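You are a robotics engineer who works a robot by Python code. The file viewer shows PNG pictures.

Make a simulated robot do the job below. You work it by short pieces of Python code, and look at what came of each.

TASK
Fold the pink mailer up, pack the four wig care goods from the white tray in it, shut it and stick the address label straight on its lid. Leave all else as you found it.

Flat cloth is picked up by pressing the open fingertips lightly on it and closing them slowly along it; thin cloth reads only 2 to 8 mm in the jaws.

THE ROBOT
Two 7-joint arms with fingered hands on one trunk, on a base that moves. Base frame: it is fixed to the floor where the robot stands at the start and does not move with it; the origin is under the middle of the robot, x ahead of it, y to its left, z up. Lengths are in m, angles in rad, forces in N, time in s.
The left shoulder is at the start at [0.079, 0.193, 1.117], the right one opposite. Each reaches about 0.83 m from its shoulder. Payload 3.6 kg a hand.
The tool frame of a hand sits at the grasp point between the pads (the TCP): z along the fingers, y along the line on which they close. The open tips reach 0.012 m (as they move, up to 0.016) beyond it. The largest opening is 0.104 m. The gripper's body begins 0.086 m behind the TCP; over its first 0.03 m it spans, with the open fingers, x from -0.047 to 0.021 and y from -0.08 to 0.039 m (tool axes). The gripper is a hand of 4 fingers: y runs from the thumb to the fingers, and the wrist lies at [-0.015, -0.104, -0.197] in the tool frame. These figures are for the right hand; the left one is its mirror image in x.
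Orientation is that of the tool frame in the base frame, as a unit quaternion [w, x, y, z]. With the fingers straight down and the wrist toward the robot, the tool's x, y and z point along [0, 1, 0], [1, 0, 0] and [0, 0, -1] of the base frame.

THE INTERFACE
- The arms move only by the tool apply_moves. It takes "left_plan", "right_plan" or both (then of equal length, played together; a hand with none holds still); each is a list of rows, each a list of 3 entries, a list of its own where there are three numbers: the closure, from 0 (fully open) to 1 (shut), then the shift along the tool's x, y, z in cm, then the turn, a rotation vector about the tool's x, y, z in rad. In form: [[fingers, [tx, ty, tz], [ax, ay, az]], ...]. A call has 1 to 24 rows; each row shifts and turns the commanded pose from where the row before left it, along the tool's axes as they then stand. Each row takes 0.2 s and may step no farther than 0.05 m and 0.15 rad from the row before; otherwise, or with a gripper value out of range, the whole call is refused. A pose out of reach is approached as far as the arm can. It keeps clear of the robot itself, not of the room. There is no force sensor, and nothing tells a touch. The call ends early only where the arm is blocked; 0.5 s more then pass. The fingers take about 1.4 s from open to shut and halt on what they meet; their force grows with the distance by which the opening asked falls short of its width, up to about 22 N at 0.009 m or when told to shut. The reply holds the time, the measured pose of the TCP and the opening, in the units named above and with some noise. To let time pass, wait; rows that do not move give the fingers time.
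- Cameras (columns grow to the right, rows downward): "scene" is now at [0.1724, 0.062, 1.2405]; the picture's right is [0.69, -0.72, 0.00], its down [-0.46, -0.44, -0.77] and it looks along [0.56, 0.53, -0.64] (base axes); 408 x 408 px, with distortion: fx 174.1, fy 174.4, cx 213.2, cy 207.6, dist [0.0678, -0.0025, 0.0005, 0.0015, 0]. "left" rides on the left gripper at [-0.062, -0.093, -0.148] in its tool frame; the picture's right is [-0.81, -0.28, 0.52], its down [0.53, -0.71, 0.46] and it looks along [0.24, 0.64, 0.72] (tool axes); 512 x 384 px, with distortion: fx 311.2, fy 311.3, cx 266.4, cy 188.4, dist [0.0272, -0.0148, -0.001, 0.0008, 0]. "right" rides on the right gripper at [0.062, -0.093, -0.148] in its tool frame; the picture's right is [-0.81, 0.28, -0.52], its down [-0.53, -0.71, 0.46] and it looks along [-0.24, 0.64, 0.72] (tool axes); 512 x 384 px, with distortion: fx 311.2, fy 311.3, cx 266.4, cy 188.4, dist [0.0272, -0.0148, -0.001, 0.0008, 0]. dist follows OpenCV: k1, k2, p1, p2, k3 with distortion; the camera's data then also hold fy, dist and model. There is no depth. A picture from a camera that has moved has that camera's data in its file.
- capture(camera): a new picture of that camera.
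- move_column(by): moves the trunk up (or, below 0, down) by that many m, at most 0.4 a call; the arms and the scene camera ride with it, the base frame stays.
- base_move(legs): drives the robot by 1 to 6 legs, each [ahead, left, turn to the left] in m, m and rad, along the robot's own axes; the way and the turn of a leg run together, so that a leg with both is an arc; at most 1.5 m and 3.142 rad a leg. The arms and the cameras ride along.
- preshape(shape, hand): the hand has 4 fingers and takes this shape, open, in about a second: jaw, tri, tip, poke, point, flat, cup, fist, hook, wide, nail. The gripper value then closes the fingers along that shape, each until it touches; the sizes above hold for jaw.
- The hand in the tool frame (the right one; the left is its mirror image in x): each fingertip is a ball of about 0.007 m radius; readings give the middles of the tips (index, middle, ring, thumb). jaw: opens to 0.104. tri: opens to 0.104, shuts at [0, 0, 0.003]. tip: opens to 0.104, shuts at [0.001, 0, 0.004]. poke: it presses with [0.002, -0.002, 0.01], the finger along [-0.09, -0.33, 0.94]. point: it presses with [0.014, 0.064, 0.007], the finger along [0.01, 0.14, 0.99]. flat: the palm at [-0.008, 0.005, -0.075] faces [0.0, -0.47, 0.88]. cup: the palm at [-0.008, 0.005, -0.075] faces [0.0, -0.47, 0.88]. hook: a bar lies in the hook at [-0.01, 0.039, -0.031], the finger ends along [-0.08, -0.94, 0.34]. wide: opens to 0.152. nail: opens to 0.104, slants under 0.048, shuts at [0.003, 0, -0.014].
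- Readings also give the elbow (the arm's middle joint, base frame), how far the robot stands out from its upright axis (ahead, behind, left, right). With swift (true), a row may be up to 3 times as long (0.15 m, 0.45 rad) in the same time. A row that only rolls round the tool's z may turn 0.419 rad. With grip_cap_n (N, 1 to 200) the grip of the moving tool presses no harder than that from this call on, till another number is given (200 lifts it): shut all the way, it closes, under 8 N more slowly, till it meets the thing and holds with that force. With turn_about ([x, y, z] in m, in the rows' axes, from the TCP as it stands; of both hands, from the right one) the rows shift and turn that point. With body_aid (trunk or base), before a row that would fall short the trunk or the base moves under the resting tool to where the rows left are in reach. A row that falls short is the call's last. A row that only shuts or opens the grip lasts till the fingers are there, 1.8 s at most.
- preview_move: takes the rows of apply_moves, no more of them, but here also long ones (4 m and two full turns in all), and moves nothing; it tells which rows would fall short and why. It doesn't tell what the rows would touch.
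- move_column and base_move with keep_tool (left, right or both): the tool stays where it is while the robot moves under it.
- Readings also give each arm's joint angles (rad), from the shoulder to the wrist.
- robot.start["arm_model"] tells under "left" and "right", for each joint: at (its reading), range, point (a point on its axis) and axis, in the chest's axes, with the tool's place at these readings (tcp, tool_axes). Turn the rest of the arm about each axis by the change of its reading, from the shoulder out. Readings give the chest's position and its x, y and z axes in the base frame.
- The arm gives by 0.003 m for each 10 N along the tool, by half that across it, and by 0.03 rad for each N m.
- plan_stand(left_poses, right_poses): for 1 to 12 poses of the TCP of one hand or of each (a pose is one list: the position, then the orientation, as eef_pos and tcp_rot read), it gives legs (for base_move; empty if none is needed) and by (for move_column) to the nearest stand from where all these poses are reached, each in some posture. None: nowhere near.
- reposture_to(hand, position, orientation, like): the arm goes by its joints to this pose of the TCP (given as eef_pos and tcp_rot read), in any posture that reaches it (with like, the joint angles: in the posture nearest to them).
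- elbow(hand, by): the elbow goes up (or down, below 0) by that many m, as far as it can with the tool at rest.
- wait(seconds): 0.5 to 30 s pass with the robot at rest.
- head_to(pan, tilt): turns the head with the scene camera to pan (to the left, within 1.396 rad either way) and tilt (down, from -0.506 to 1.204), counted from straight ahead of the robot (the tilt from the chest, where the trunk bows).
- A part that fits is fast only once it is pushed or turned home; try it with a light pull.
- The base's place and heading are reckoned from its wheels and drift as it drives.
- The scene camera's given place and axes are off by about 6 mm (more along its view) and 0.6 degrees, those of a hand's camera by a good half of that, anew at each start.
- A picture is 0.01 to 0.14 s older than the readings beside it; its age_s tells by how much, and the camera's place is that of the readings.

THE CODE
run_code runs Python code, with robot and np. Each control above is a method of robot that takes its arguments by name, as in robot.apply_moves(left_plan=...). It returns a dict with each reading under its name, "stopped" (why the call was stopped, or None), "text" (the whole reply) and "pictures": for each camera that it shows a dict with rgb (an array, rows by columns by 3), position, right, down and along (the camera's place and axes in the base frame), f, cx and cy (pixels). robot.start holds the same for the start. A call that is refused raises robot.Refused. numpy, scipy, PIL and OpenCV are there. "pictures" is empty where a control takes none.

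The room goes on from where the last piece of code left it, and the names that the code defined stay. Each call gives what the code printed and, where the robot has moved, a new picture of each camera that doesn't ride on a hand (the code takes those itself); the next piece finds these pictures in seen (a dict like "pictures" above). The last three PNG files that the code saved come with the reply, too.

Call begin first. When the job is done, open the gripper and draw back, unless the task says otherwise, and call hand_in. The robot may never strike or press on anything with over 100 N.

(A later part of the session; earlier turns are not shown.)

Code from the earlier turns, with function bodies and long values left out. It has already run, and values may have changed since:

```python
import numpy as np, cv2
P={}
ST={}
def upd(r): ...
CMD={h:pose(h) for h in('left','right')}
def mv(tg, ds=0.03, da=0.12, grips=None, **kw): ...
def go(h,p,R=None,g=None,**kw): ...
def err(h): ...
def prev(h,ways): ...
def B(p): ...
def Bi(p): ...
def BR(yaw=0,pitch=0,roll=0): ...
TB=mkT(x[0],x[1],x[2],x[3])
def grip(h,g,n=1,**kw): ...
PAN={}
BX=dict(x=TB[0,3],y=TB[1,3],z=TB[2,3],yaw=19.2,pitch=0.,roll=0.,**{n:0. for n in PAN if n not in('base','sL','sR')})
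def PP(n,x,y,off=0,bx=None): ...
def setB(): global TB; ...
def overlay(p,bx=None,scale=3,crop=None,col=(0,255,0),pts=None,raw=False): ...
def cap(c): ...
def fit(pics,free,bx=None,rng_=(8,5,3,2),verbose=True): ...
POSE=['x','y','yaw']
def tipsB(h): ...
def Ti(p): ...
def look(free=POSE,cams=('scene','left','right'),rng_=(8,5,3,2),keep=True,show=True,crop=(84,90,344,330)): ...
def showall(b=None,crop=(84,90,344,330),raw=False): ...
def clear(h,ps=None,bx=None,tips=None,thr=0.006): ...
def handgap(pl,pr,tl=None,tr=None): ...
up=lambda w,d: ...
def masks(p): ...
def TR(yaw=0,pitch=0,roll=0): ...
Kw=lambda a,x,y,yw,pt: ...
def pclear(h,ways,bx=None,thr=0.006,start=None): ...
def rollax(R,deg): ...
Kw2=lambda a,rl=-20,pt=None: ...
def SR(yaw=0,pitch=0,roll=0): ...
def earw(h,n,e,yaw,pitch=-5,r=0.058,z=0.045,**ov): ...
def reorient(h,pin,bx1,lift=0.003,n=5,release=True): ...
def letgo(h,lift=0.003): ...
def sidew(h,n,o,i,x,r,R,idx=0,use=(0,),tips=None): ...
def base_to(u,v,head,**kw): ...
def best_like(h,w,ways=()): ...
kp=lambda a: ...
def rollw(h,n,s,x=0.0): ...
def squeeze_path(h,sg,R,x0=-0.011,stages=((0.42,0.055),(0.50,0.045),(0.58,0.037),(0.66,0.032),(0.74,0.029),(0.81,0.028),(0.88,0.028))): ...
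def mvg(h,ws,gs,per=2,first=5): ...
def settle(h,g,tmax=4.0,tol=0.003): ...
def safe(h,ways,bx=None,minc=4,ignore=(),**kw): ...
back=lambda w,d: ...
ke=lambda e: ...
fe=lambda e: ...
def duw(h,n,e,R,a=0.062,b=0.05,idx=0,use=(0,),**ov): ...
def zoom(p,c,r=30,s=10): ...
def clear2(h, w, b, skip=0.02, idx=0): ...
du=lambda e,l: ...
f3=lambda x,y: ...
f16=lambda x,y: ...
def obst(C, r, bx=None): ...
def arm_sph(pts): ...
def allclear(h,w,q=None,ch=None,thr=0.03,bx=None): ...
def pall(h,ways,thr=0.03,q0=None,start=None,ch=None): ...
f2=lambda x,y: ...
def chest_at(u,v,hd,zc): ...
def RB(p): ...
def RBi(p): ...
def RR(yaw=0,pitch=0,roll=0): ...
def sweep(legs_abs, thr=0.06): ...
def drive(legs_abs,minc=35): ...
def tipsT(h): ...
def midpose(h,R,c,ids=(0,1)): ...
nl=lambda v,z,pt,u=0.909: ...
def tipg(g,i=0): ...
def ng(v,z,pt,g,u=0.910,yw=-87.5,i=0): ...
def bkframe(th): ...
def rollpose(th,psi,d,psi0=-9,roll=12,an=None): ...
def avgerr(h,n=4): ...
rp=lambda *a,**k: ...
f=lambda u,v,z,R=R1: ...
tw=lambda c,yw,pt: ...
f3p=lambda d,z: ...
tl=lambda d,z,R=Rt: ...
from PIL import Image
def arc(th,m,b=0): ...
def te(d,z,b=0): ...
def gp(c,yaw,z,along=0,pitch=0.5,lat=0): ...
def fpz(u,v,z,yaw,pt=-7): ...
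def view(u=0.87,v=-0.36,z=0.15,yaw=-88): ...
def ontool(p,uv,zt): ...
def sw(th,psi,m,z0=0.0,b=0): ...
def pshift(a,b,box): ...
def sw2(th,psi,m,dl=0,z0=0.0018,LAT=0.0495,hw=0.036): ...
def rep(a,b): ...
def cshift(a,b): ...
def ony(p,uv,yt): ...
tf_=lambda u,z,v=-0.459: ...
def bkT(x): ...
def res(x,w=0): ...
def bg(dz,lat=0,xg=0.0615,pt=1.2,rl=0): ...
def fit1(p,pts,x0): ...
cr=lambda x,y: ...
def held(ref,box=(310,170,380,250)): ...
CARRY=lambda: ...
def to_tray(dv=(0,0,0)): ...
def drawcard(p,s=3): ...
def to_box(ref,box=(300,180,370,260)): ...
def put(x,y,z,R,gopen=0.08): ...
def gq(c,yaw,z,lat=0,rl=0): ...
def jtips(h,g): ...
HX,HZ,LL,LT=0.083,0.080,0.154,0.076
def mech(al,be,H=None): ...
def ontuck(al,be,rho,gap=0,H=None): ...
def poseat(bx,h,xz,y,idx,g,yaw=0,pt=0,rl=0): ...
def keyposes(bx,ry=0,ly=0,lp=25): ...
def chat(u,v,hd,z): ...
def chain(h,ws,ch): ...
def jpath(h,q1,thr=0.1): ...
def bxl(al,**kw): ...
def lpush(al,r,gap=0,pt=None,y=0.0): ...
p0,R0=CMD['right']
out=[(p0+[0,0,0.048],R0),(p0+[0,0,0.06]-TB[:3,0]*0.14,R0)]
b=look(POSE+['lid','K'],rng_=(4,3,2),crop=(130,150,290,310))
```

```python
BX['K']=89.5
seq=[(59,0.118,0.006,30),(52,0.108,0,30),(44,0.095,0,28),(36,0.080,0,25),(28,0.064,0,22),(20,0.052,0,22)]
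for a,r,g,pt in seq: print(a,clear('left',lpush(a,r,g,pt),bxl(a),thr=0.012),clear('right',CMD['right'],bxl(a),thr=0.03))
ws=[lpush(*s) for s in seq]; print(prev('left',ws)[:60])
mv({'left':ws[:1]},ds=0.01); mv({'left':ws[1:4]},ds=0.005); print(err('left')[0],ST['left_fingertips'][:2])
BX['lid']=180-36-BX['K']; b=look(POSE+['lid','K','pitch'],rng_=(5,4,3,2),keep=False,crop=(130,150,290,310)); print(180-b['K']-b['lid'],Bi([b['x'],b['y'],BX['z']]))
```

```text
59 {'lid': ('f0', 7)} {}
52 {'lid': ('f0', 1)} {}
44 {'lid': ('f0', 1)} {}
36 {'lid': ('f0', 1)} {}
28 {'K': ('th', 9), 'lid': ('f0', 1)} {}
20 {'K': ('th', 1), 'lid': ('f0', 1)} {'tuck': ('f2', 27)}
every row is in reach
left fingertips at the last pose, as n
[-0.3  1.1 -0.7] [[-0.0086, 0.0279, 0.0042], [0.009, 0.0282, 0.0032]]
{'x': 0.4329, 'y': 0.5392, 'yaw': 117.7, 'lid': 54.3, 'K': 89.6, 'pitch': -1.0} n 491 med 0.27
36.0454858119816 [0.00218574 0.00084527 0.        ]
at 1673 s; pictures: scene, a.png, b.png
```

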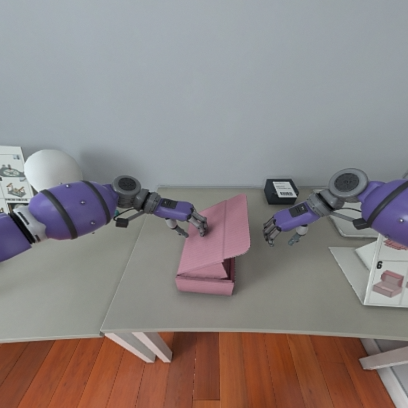

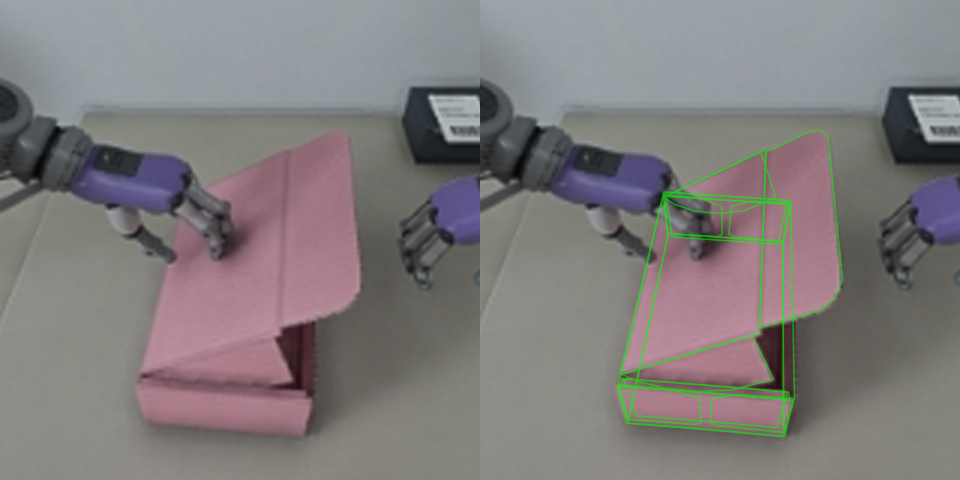

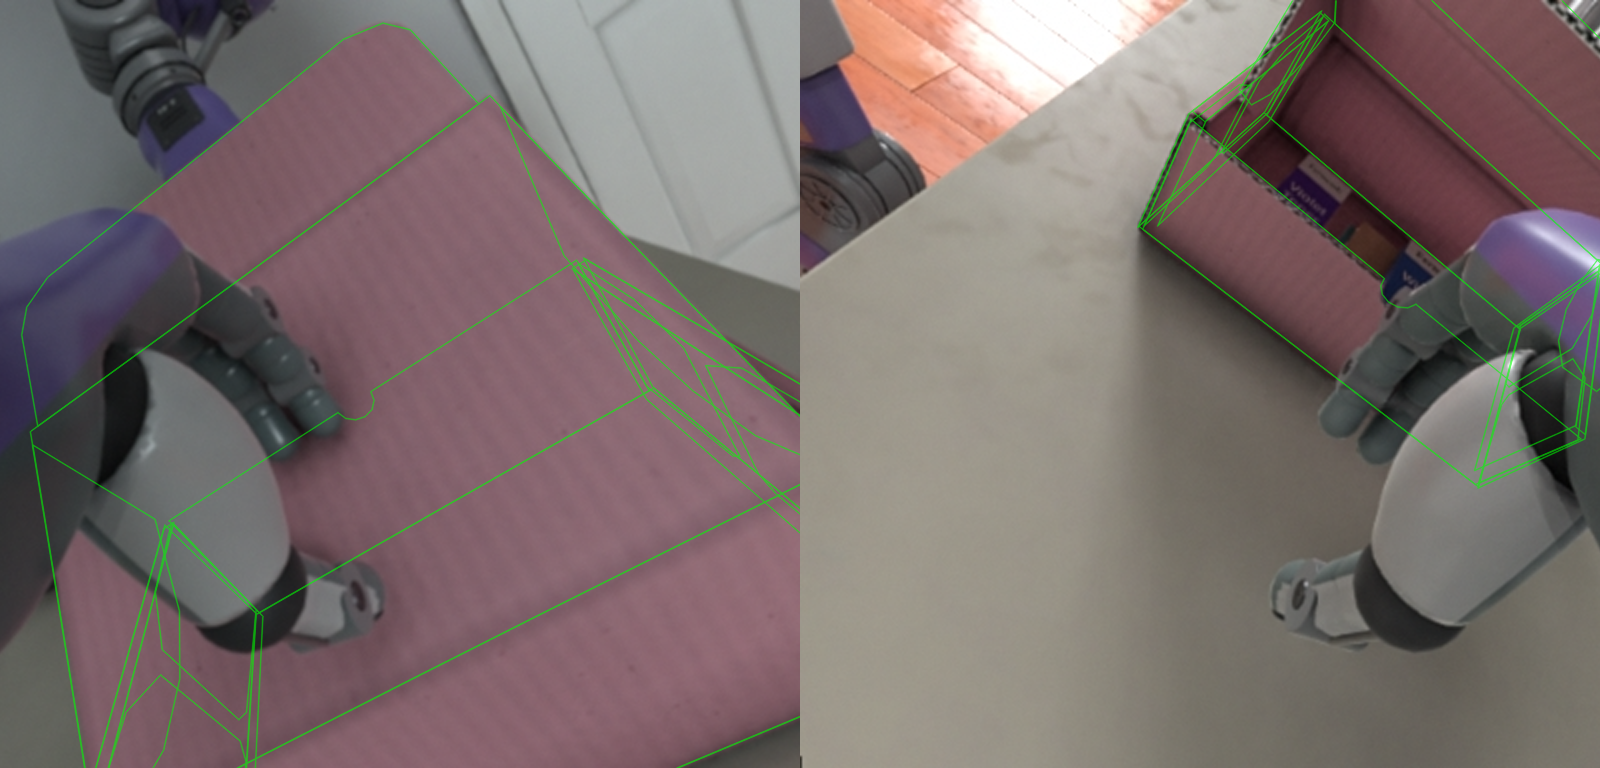

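```python
BX.update({k:b[k] for k in('x','y','yaw','lid','K')}); setB()
safe('right',[(B([-0.24,-0.03,0.13]),BR(0,8))],ignore=('card',)); print(pall('right',[CMD['right']],0.1))
seq=[(28,0.062,0,22),(20,0.048,0,22),(12,0.043,0,22),(5,0.042,0,22)]
for a,r,g,pt in seq: print(a,clear('left',lpush(a,r,g,pt),bxl(a),thr=0.012),clear('right',CMD['right'],bxl(a),thr=0.03))
ws=[lpush(*s) for s in seq]
mv({'left':ws},ds=0.004); print(err('left')[0],ST['left_fingertips'][:2],tipsB('left'))
BX['lid']=180-6-BX['K']; b=look(POSE+['lid','K','pitch'],rng_=(5,4,3,2),keep=False,crop=(130,150,290,310)); print(180-b['K']-b['lid'],Bi([b['x'],b['y'],BX['z']]))
```

```text
({'card': ('fore', 47, 0), 'box': ('f2', 92, 0)}, 0.76, array([ 1.44,  0.87, -1.14,  1.3 ,  2.01, -1.25, -1.33]))
28 {'K': ('th', 9), 'lid': ('f0', 1)} {}
20 {'K': ('th', 3), 'lid': ('f0', 1)} {}
12 {'K': ('th', 4), 'lid': ('f0', 1)} {}
5 {'K': ('th', 4), 'lid': ('f0', 1)} {}
[-0.8 -1.5 -0.4] [[-0.0083, 0.0264, 0.004], [0.0093, 0.0296, 0.0043]] [[ 0.0377  0.0102  0.0926]
 [ 0.0346 -0.0074  0.0934]
 [ 0.0917 -0.0237  0.1354]
 [ 0.0891  0.002   0.072 ]]
{'x': 0.4321, 'y': 0.5396, 'yaw': 117.9, 'lid': 80.6, 'K': 93.4, 'pitch': 0.4} n 518 med 0.6
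6.002429821265977 [0.00070418 0.00044845 0.        ]
at 1677 s; pictures: scene, a.png, b.png
```

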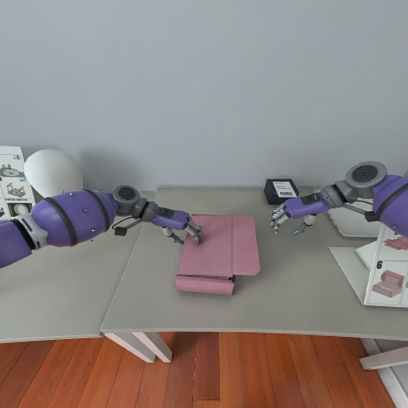

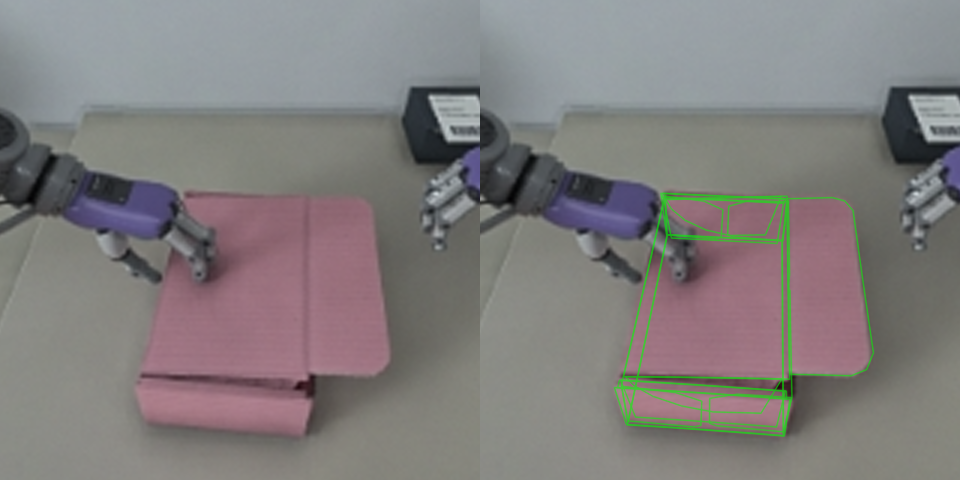

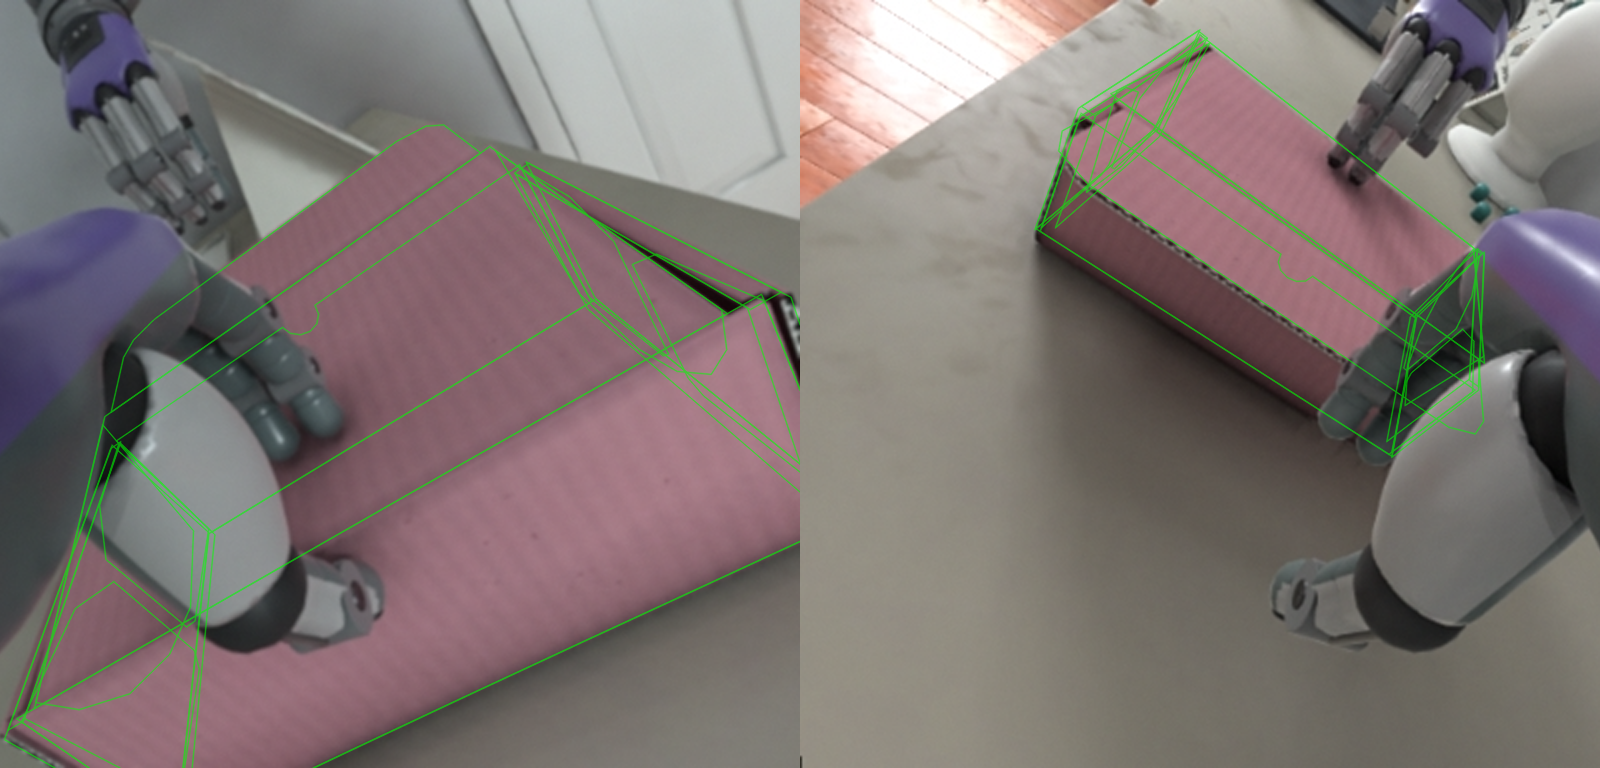

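```python
def setK(xh):
    PAN['K']['poly'][2:4,0] if False else None
    PK=np.array(PAN['K']['poly']); PK[1,0]=PK[2,0]=xh; PAN['K']['poly']=PK
    PL=np.array(PAN['lid']['poly']); PL[0,0]=PL[3,0]=xh; PAN['lid']['poly']=PL; PAN['lid']['pt']=np.array([xh,0,0.])
ps=[P['s'],P['l'],P['r']]; b0=dict(b,pitch=0)
for xh in(0.160,0.158,0.156,0.154):
    setK(xh); bb=fit(ps,POSE+['lid','K','F'],dict(b0,K=89,lid=85),rng_=(4,3,2)); print(xh,np.round(Bi(PP('lid',xh,0,0,bb)),4),np.round(Bi(PP('lid',0.314,0,0,bb)),4))
setK(0.157); bb=fit(ps,POSE+['lid','K','F'],dict(b0,K=89,lid=85),rng_=(4,3,2))
Image.fromarray(np.hstack([zoom(P['l'],(478,155),35,10),zoom(P['l'],(365,80),35,10)])).save('a.png')
Image.fromarray(overlay(P['l'],bb,2)).save('b.png')
```

```text
{'x': 0.4321, 'y': 0.5399, 'yaw': 117.9, 'lid': 80.6, 'K': 93.2, 'F': 86.8} n 519 med 0.52
0.16 [0.0755 0.0005 0.0809] [-0.0776  0.0002  0.0977]
{'x': 0.4318, 'y': 0.5398, 'yaw': 118.0, 'lid': 80.9, 'K': 92.4, 'F': 87.0} n 520 med 0.51
0.158 [0.0767 0.001  0.0789] [-0.0782  0.0003  0.0972]
{'x': 0.4318, 'y': 0.5398, 'yaw': 117.9, 'lid': 81.7, 'K': 91.1, 'F': 87.1} n 518 med 0.49
0.156 [0.0785 0.001  0.077 ] [-0.0782  0.0004  0.0967]
{'x': 0.4318, 'y': 0.5397, 'yaw': 117.9, 'lid': 83.0, 'K': 89.5, 'F': 87.3} n 520 med 0.51
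0.154 [0.0807 0.001  0.075 ] [-0.0779  0.0005  0.0961]
{'x': 0.4318, 'y': 0.5397, 'yaw': 118.0, 'lid': 81.3, 'K': 91.8, 'F': 86.9} n 517 med 0.48
at 1677 s; pictures: a.png, b.png
```

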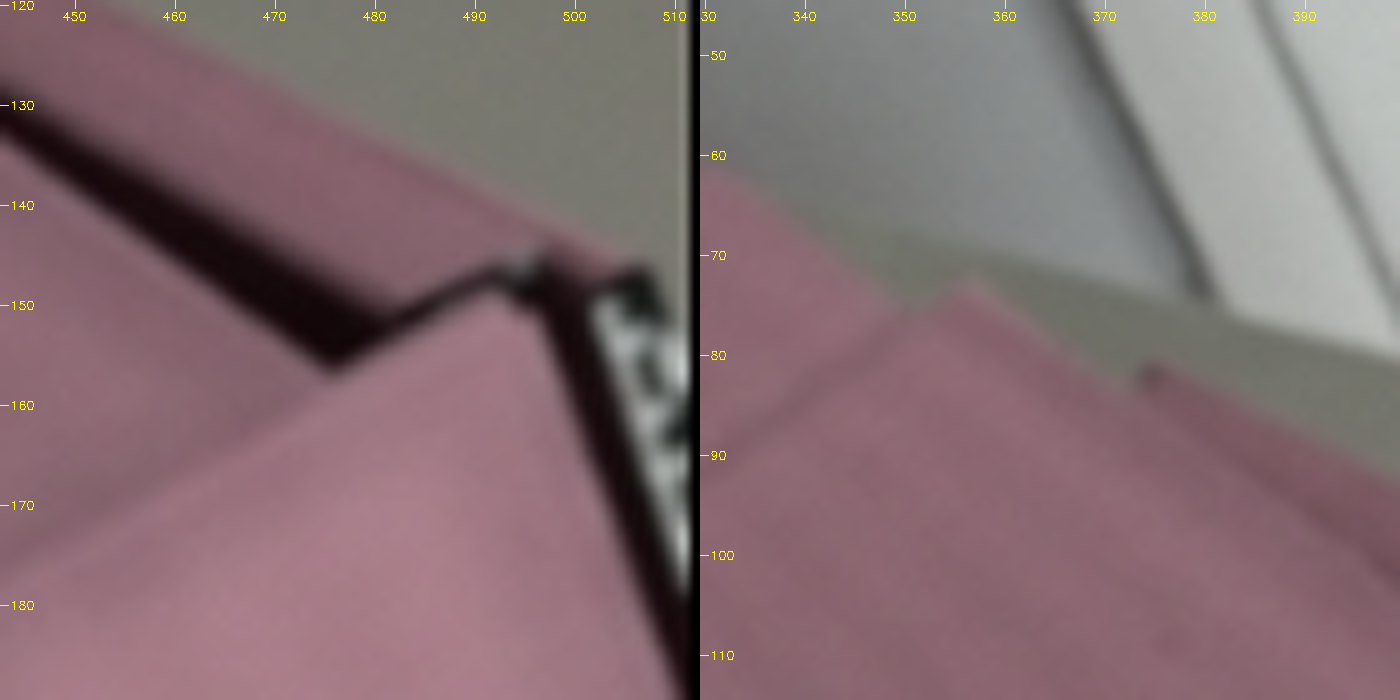

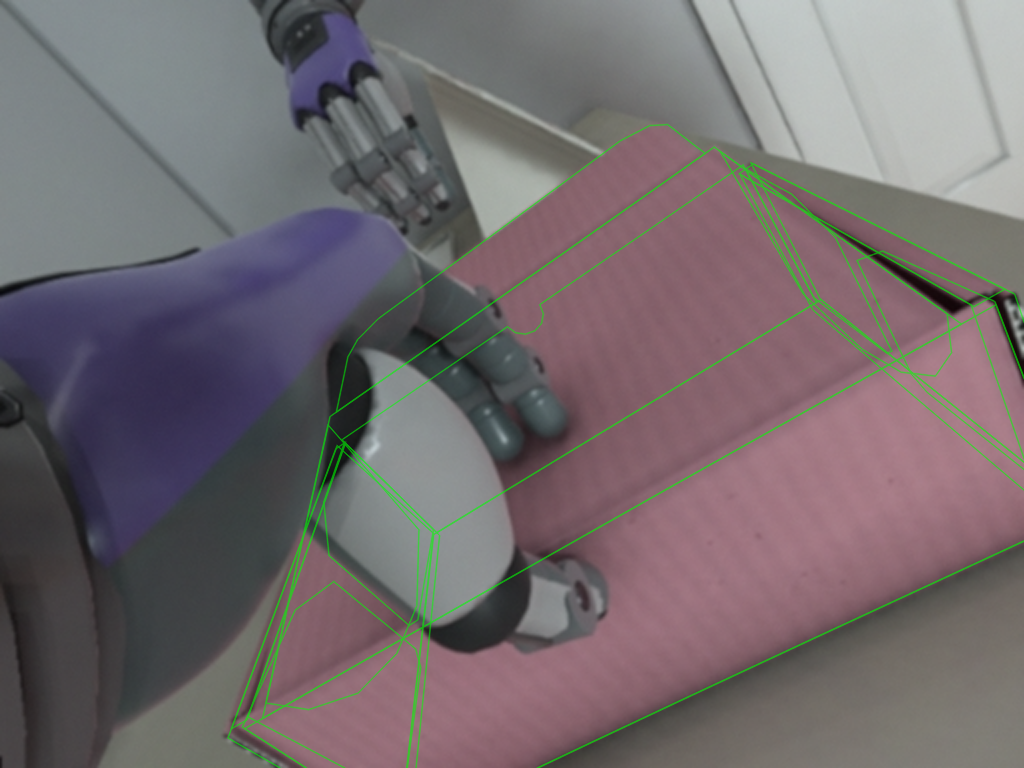

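```python
from scipy.optimize import brentq
BX.update(bb); BX['pitch']=0; setB()
HX,HZ,LL=0.0775,0.078,0.157; EE=np.array([-0.0845,0.081])
def al_of(phi,H=None):
    def f(al):
        C,d,n=mech(al,al+phi,H); return (C-EE)@n-0.0015
    return brentq(f,-3,24)
print([(p,round(al_of(p),1)) for p in(0,10,20,30,40,50,55,60,63)])
grip('right',0.15,n=2); upd(robot.wait(seconds=0.8)); TRT=np.array(ST['right_fingertips']); print(TRT)
def rt(al,be,rho=0.057,gap=0,pt=33,y=0.0,H=None):
    p=ontuck(al,be,rho,gap,H); R=BR(0,pt); return (B([p[0],y,p[1]])-R@TRT[3],R)
def bxt(al,be): return dict(BX,lid=180-al-BX['K'],tuck=be)
SA=[(7,0,0.03),(7,0,0.004),(2,2,0)]+[(al_of(p),al_of(p)+p,0) for p in(10,20,30,40,50)]
for al,be,g in SA:
    w=rt(al,be,gap=g); print(round(al,1),round(be,1),np.round(ontuck(al,be,0.057,g),4),clear('right',w,bxt(al,be),thr=0.015),handgap(CMD['left'],w))
ws=[(B([-0.20,-0.01,0.17]),BR(0,20))]+[rt(al,be,gap=g) for al,be,g in SA]
print(pall('right',ws,0.06),prev('right',ws+[rt(15,84),rt(28,105)])[:100],pclear('right',ws[:2],thr=0.02))
```

```text
[(0, 1.6), (10, 2.0), (20, 2.4), (30, 2.8), (40, 3.4), (50, 4.3), (55, 5.0), (60, 5.9), (63, 6.7)]
[[ 0.0061  0.051   0.0037]
 [-0.0106  0.0516  0.0044]
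 [-0.0277  0.0527  0.0006]
 [ 0.     -0.0528  0.0031]]
7 0 [-0.1302  0.1423] {} ('f1', 'f1', 85)
7 0 [-0.1334  0.1165] {'tuck': ('th', 6)} ('f1', 'f1', 73)
2 2 [-0.1364  0.092 ] {'tuck': ('th', 2)} ('f1', 'f1', 69)
2.0 12.0 [-0.137   0.0819] {'tuck': ('th', 1)} ('f1', 'f1', 68)
2.4 22.4 [-0.1358  0.073 ] {'tuck': ('th', 1)} ('f1', 'f1', 67)
2.8 32.8 [-0.1329  0.0646] {'tuck': ('th', 1)} ('f1', 'f1', 64)
3.4 43.4 [-0.1283  0.0573] {'tuck': ('th', 1)} ('f1', 'f1', 60)
4.3 54.3 [-0.1222  0.0516] {'lid': ('f1', 14), 'tuck': ('th', 1)} ('f1', 'f1', 54)
({'card': ('fore', 49, 0), 'box': ('th', -10, 7), 'table': ('th', 47, 8)}, 0.61, array([ 1.15,  0.65, -1.04,  1.3 ,  2.25, -0.99, -1.54])) every row is in reach
right fingertips at the last pose, as now bent (base frame): [[0.424, 0.542, 0 {}
at 1679 s; pictures: scene
```

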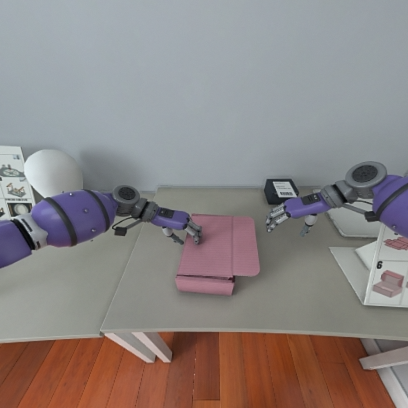

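```python
mv({'right':ws[:2]}); mv({'right':ws[2:3]},ds=0.008); print(tipsB('right')[3],err('right')[0])
mv({'right':[rt(al,be,gap=g) for al,be,g in SA[2:6]]},ds=0.004); print(tipsB('right')[3],err('right')[0],err('left')[0])
def lk(al,be,free=('lid','tuck','K','pitch'),keep=False):
    b0=dict(bxt(al,be)); upd(robot.wait(seconds=0.5))
    for c in('scene','left','right'): P[c[0]]=cap(c)
    b=fit([P['s'],P['l'],P['r']],POSE+list(free),b0,rng_=(5,4,3,2))
    print('alpha',round(180-b['K']-b['lid'],1),'shift',np.round(Bi([b['x'],b['y'],BX['z']])[:2],4),'tip',np.round(Bi(PP('tuck',0.39,0,0,b)),4),'crease',np.round(Bi(PP('tuck',0.314,0,0,b)),4))
    showall(b,crop=(150,185,290,310)) if False else None
    Image.fromarray(np.hstack([overlay(P['s'],b,6,(165,195,285,305),raw=True),overlay(P['s'],b,6,(165,195,285,305))])).save('a.png')
    Image.fromarray(np.hstack([overlay(P['r'],b,2,raw=True)[:,:850],overlay(P['r'],b,2)[:,:850]])).save('b.png')
    if keep: BX.update(b); setB()
    return b
b=lk(2.8,32.8)
```

```text
[-0.1317 -0.0002  0.1163] [-0.9  1.6 -0.2]
[-1.329e-01  1.000e-04  6.810e-02] [-0.3  0.3  3.1] [-1.4 -0.4 -1.2]
{'x': 0.4364, 'y': 0.5394, 'yaw': 117.6, 'lid': 88.0, 'tuck': 30.8, 'K': 89.0, 'pitch': -0.7} n 443 med 0.5
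alpha 3.0 shift [-0.0025 -0.0039] tip [-0.1467 -0.0031  0.0488] crease [-0.08   -0.0034  0.0851]
at 1686 s; pictures: scene, a.png, b.png
```

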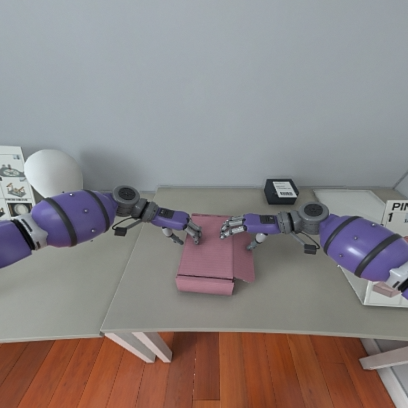

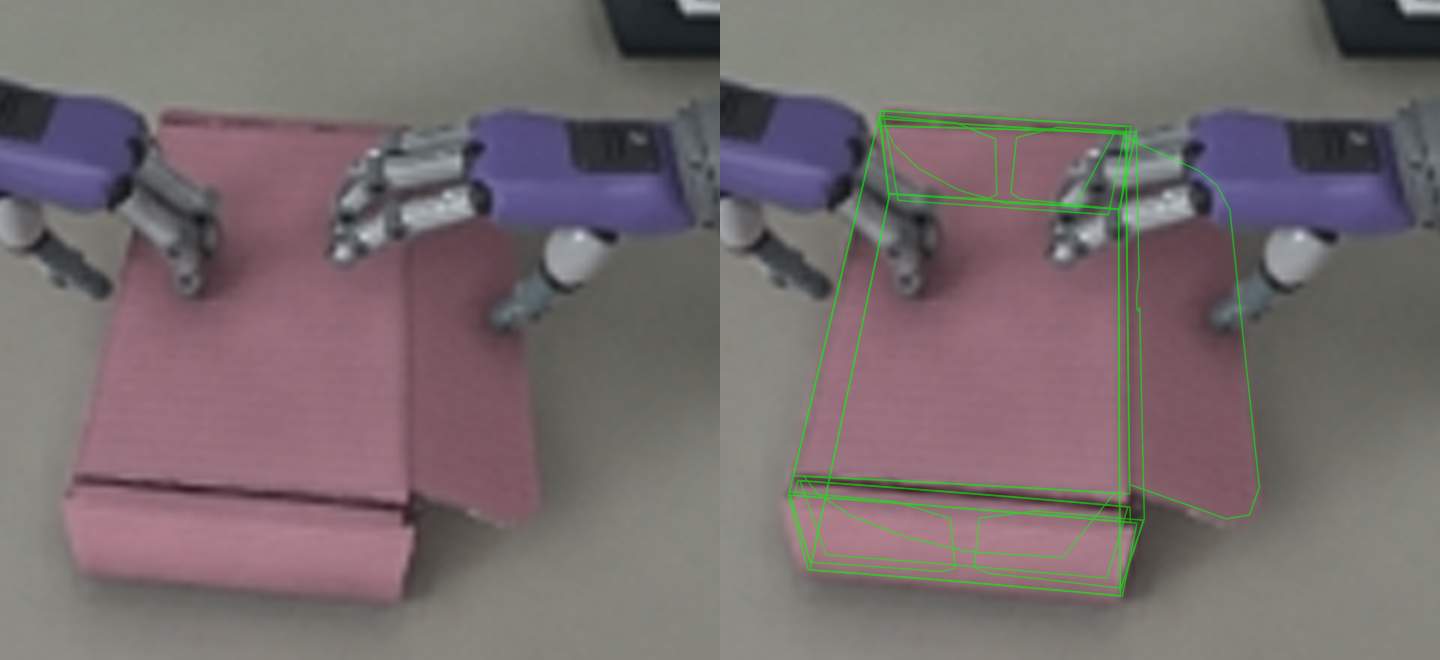

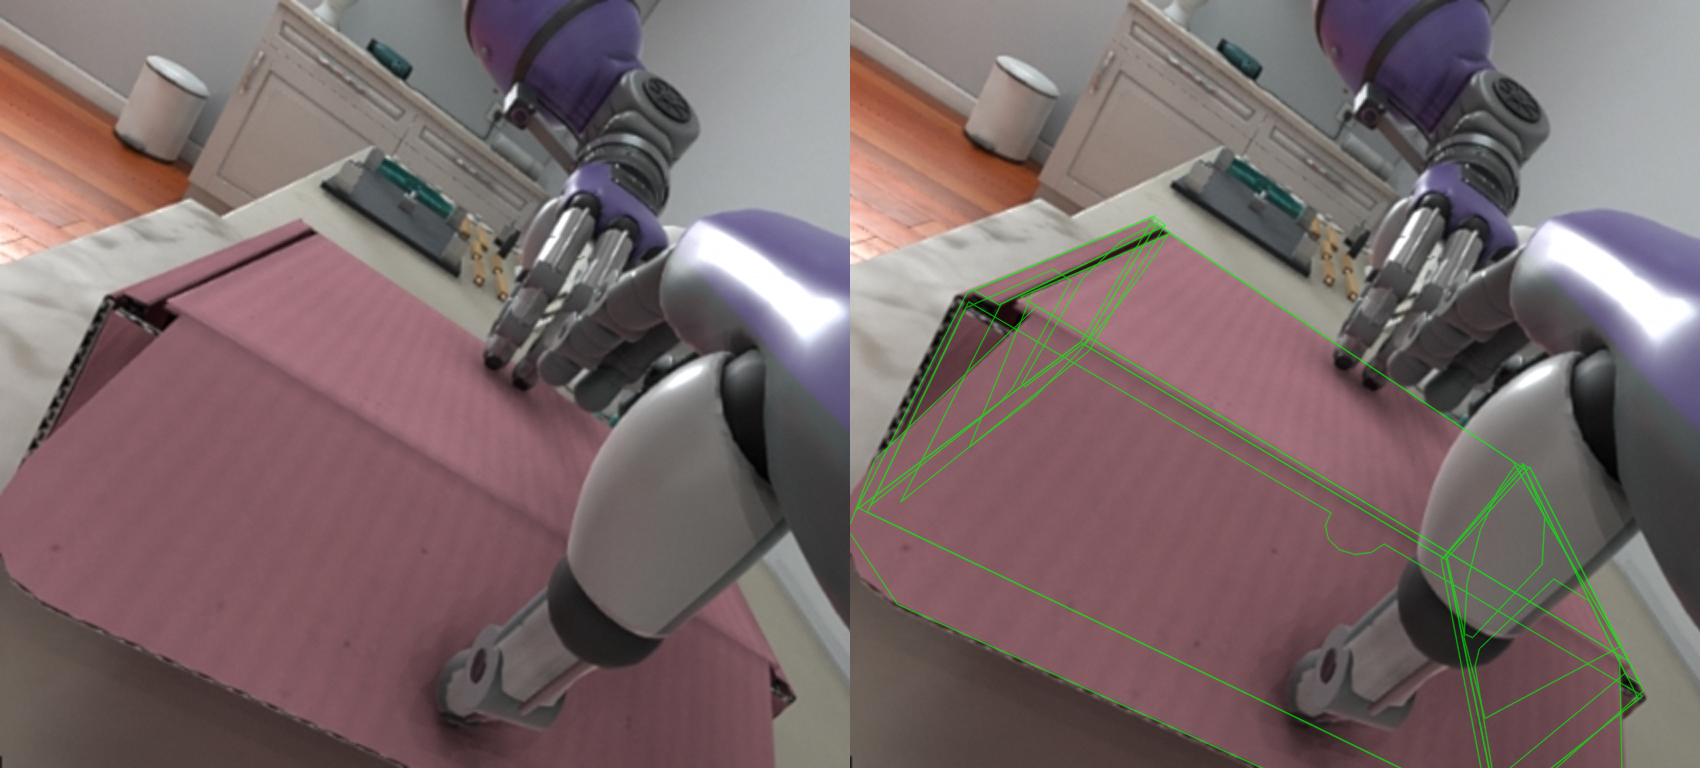

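```python
mv({'right':[rt(al_of(p),al_of(p)+p) for p in(40,50,58)]},ds=0.004); print(tipsB('right')[3],err('right')[0],err('left')[0],tipsB('left')[[0,1,3]])
b=lk(5.5,63)
```

```text
[-0.1175  0.0008  0.0513] [-0.2 -0.6  1.8] [-1.3 -0.2 -1.6] [[ 0.0369  0.0107  0.0919]
 [ 0.0365 -0.0082  0.0919]
 [ 0.0916  0.0014  0.071 ]]
{'x': 0.4307, 'y': 0.5485, 'yaw': 117.4, 'lid': 87.2, 'tuck': 45.9, 'K': 90.3, 'pitch': -0.5} n 504 med 0.37
alpha 2.4 shift [ 0.0082 -0.0032] tip [-0.1256 -0.002   0.0312] crease [-0.0709 -0.0025  0.0839]
at 1689 s; pictures: scene, a.png, b.png
```

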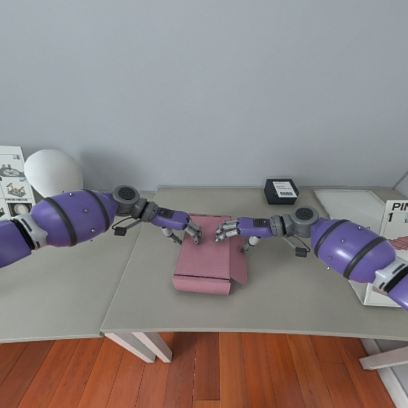

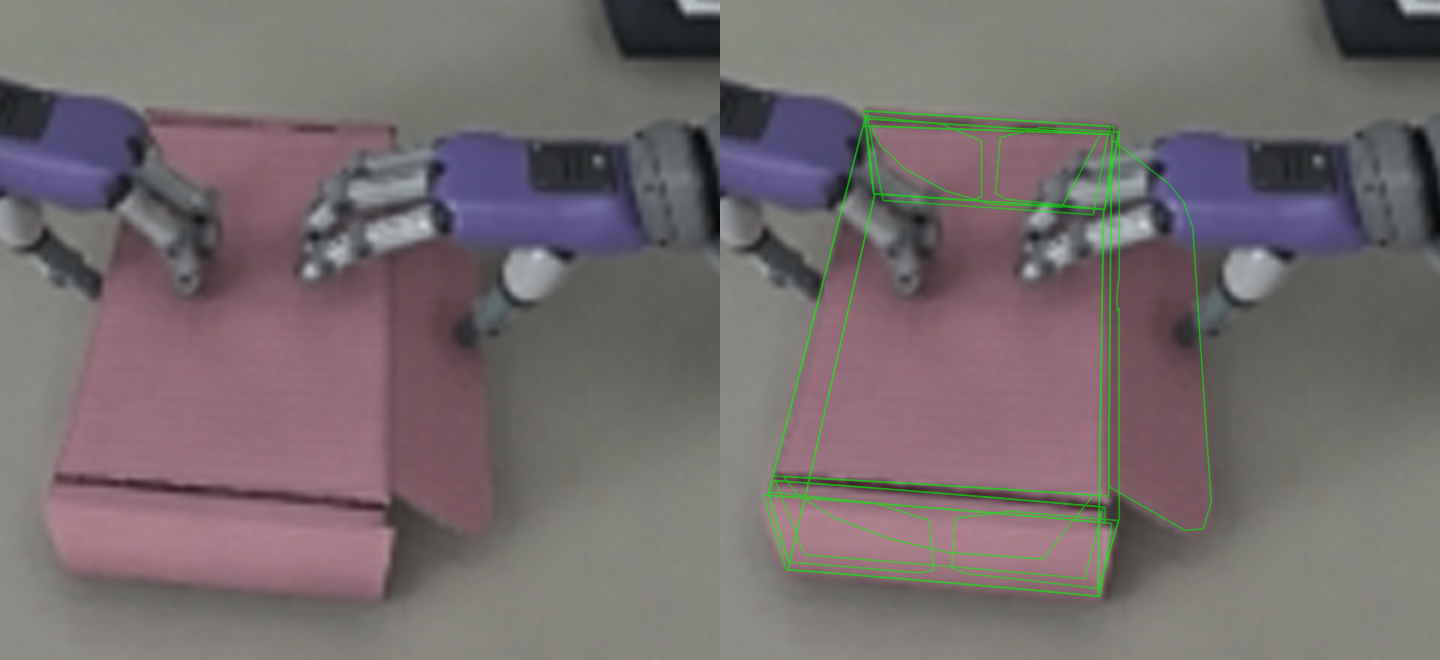

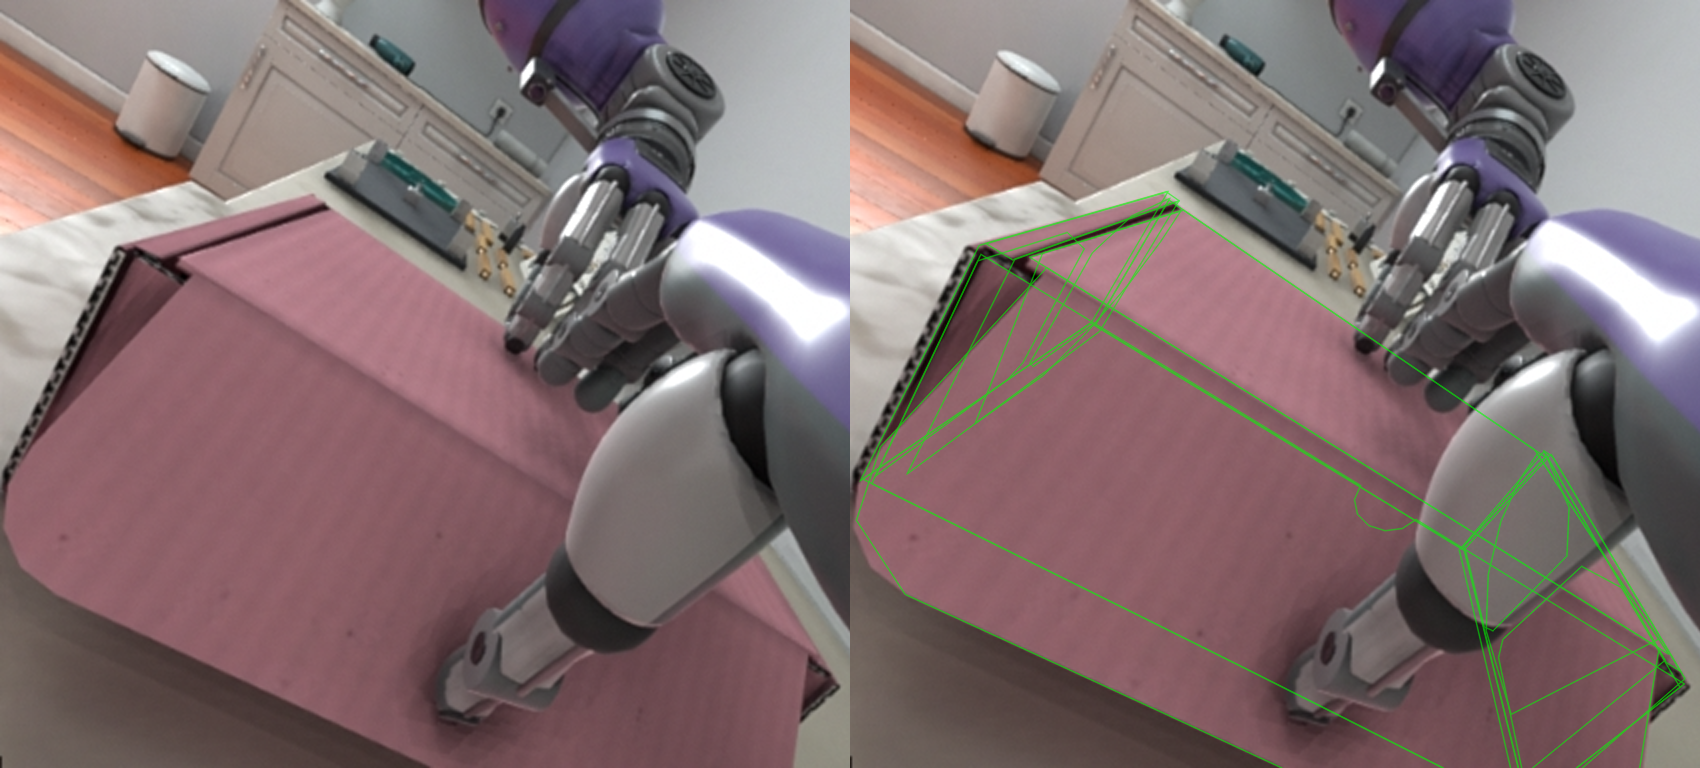

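```python
BX.update({k:b[k] for k in('x','y','yaw','K')}); setB(); print(tipsB('right')[3],tipsB('left')[[0,1,3]],ontuck(2.4,46,0.057))
mv({'right':[rt(al_of(p),al_of(p)+p,y=0.003) for p in(48,55,61)]},ds=0.003); print(tipsB('right')[3],ST['right_fingertips'][3],err('right')[0],err('left')[0],tipsB('left')[[0,1,3]])
b=lk(5.5,63)
```

```text
[-0.1257  0.0026  0.0512] [[ 0.0291  0.0137  0.0926]
 [ 0.029  -0.0052  0.0927]
 [ 0.0829  0.0041  0.0715]] [-0.12650185  0.05142162]
[-0.1195  0.0025  0.0469] [-0.0001, -0.0553, 0.0031] [ 1.7 -2.7 -1.5] [-1.1  0.9 -1.6] [[ 0.0294  0.0134  0.0919]
 [ 0.0292 -0.0055  0.0918]
 [ 0.0832  0.0037  0.0709]]
{'x': 0.4306, 'y': 0.5492, 'yaw': 117.2, 'lid': 86.2, 'tuck': 54.3, 'K': 90.8, 'pitch': -0.7} n 491 med 0.51
alpha 3.0 shift [ 0.0007 -0.0002] tip [-0.126   0.0004  0.0254] crease [-0.0792  0.0002  0.0853]
at 1691 s; pictures: scene, a.png, b.png
```

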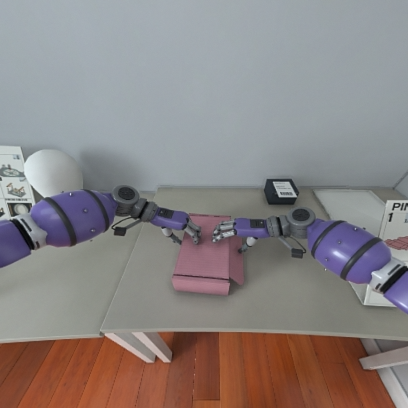

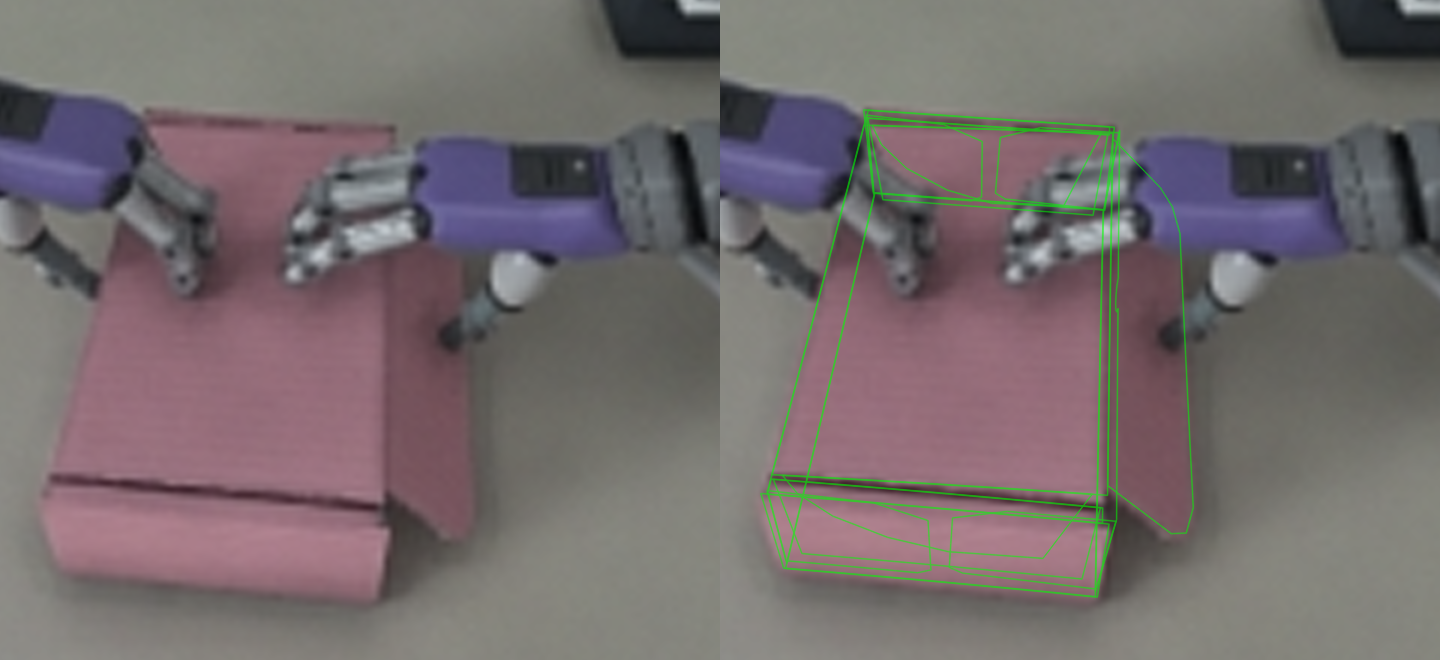

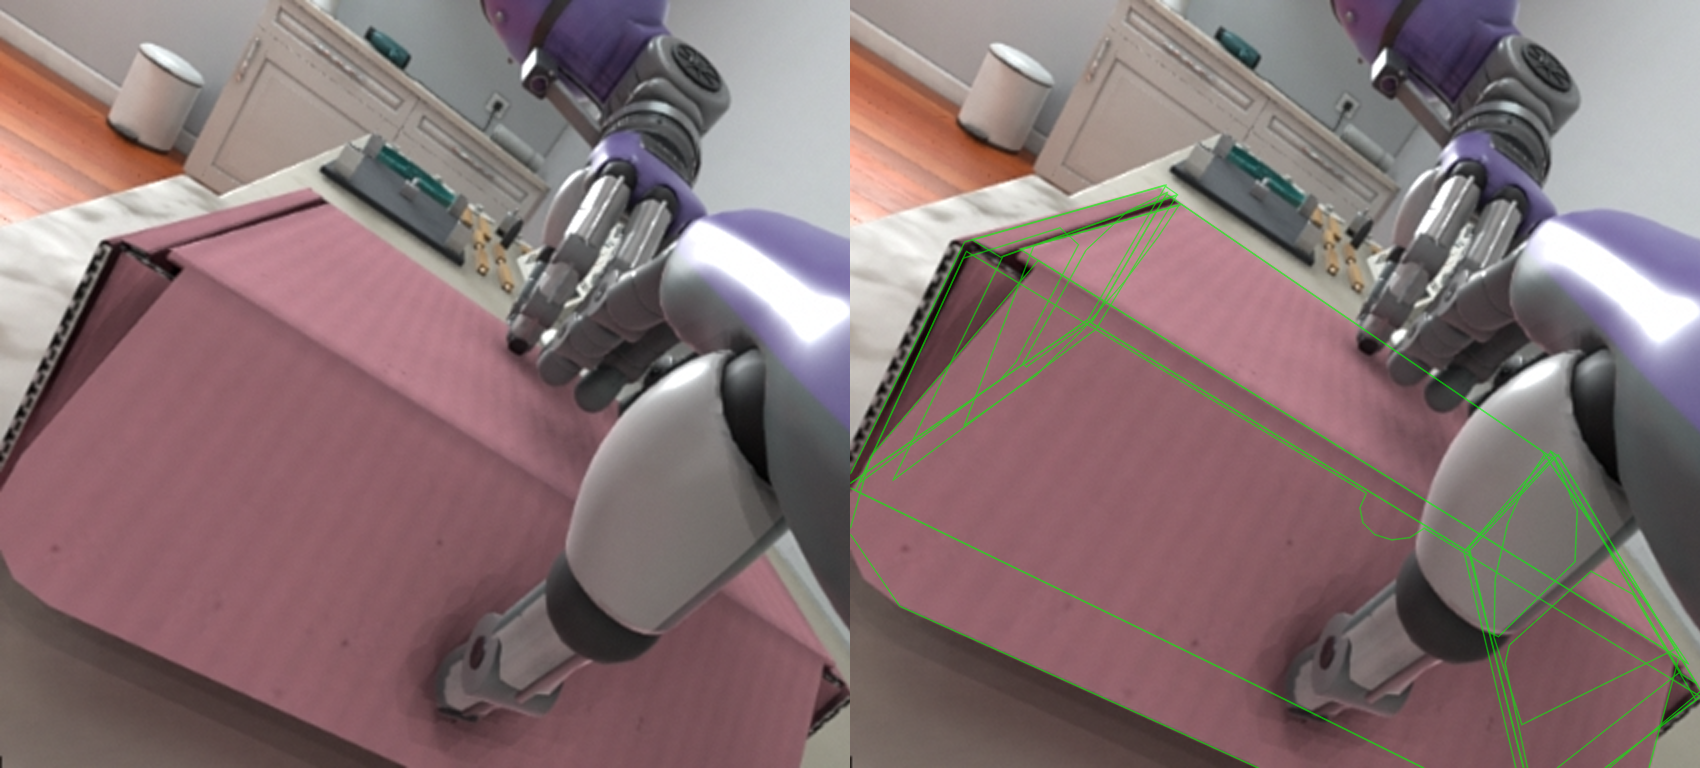

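```python
BX.update({k:b[k] for k in('x','y','yaw')}); BX.update(K=90.5,lid=86.5,tuck=54.3); setB()
TLT=np.array([0.0001,-0.029,0.0037]); pL,RL=CMD['left']; cth=pL+RL@TLT; print(Bi(cth))
def lb(pt,dz=0,dx=0): R=BR(180,pt); return (cth+[0,0,dz]+TB[:3,0]*dx-R@TLT,R)
ws=[lb(30,-0.001),lb(38,-0.002),lb(46,-0.003)]
print(prev('left',ws)[:80],pall('left',ws,0.06),clear('left',ws[-1],bxt(30,105),thr=0.02))
for al in(4,6,8,11,14,18,22,26,28,30):
    f=lambda phi:(mech(al,al+phi)[0]-EE)@mech(al,al+phi)[2]-0.0015
    phi=brentq(f,20,89); C,d,n=mech(al,al+phi); print(al,round(al+phi,1),np.round(ontuck(al,al+phi,0.056),4),'tip',np.round(C+LT*d,4))
print(Bi(CMD['right'][0]+CMD['right'][1]@TRT[3]))
```

```text
[0.08021573 0.00392319 0.07238135]
every row is in reach
left fingertips at the last pose, as now bent (base frame) ({'box': ('th', -4, 0)}, 0.2, array([ 1.21,  0.68, -1.14,  0.99,  2.67, -1.31, -1.91])) {'K': ('th', -4), 'lid': ('f0', 2)}
4 50.9 [-0.1236  0.0539] tip [-0.131   0.0334]
6 66.5 [-0.1136  0.0498] tip [-0.116   0.0283]
8 74.6 [-0.108   0.0518] tip [-0.1082  0.0301]
11 81.6 [-0.1032  0.0579] tip [-0.1018  0.0363]
14 86.2 [-0.1001  0.0653] tip [-0.0981  0.0436]
18 90.6 [-0.0967  0.0756] tip [-0.0945  0.054 ]
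22 94.1 [-0.0934  0.0861] tip [-0.0914  0.0645]
26 97.1 [-0.0897  0.0966] tip [-0.0882  0.0749]
28 98.6 [-0.0878  0.1017] tip [-0.0864  0.08  ]
30 99.9 [-0.0857  0.1068] tip [-0.0846  0.0851]
[-0.11434567  0.00261601  0.04899374]
at 1691 s; pictures: scene
```

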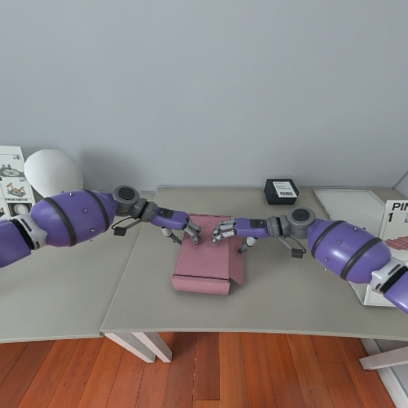

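```python
mv({'left':[lb(30,-0.001),lb(38,-0.002),lb(48,-0.003)]},da=0.05); print(tipsB('left')[[0,1,3]],err('left')[0],ST['left_joint angles'])
def rx(x,z,pt=33,y=0.003): R=BR(0,pt); return (B([x,y,z])-R@TRT[3],R)
mv({'right':[rx(-0.111,0.053),rx(-0.105,0.058),rx(-0.100,0.064)]},ds=0.0025); print(tipsB('right')[3],ST['right_fingertips'][3],err('right')[0],err('left')[0],tipsB('left')[3])
b=lk(10,78)
```

```text
[[ 0.0443  0.0146  0.1094]
 [ 0.044  -0.0043  0.1095]
 [ 0.0827  0.0047  0.0681]] [-1.8  1.6 -2. ] [1.134, 0.623, -0.958, 0.929, 2.543, -1.391, -1.869]
[-0.1026  0.0036  0.0643] [0.0007, -0.0523, 0.0033] [ 0.8 -2.5 -0.5] [-1.5  1.4 -2.1] [0.0832 0.0051 0.068 ]
{'x': 0.4298, 'y': 0.5497, 'yaw': 117.0, 'lid': 82.6, 'tuck': 59.8, 'K': 90.8, 'pitch': 0.4} n 415 med 0.4
alpha 6.6 shift [0.0009 0.0005] tip [-0.1224  0.0007  0.0359] crease [-0.0765  0.0007  0.0965]
at 1697 s; pictures: scene, a.png, b.png
```

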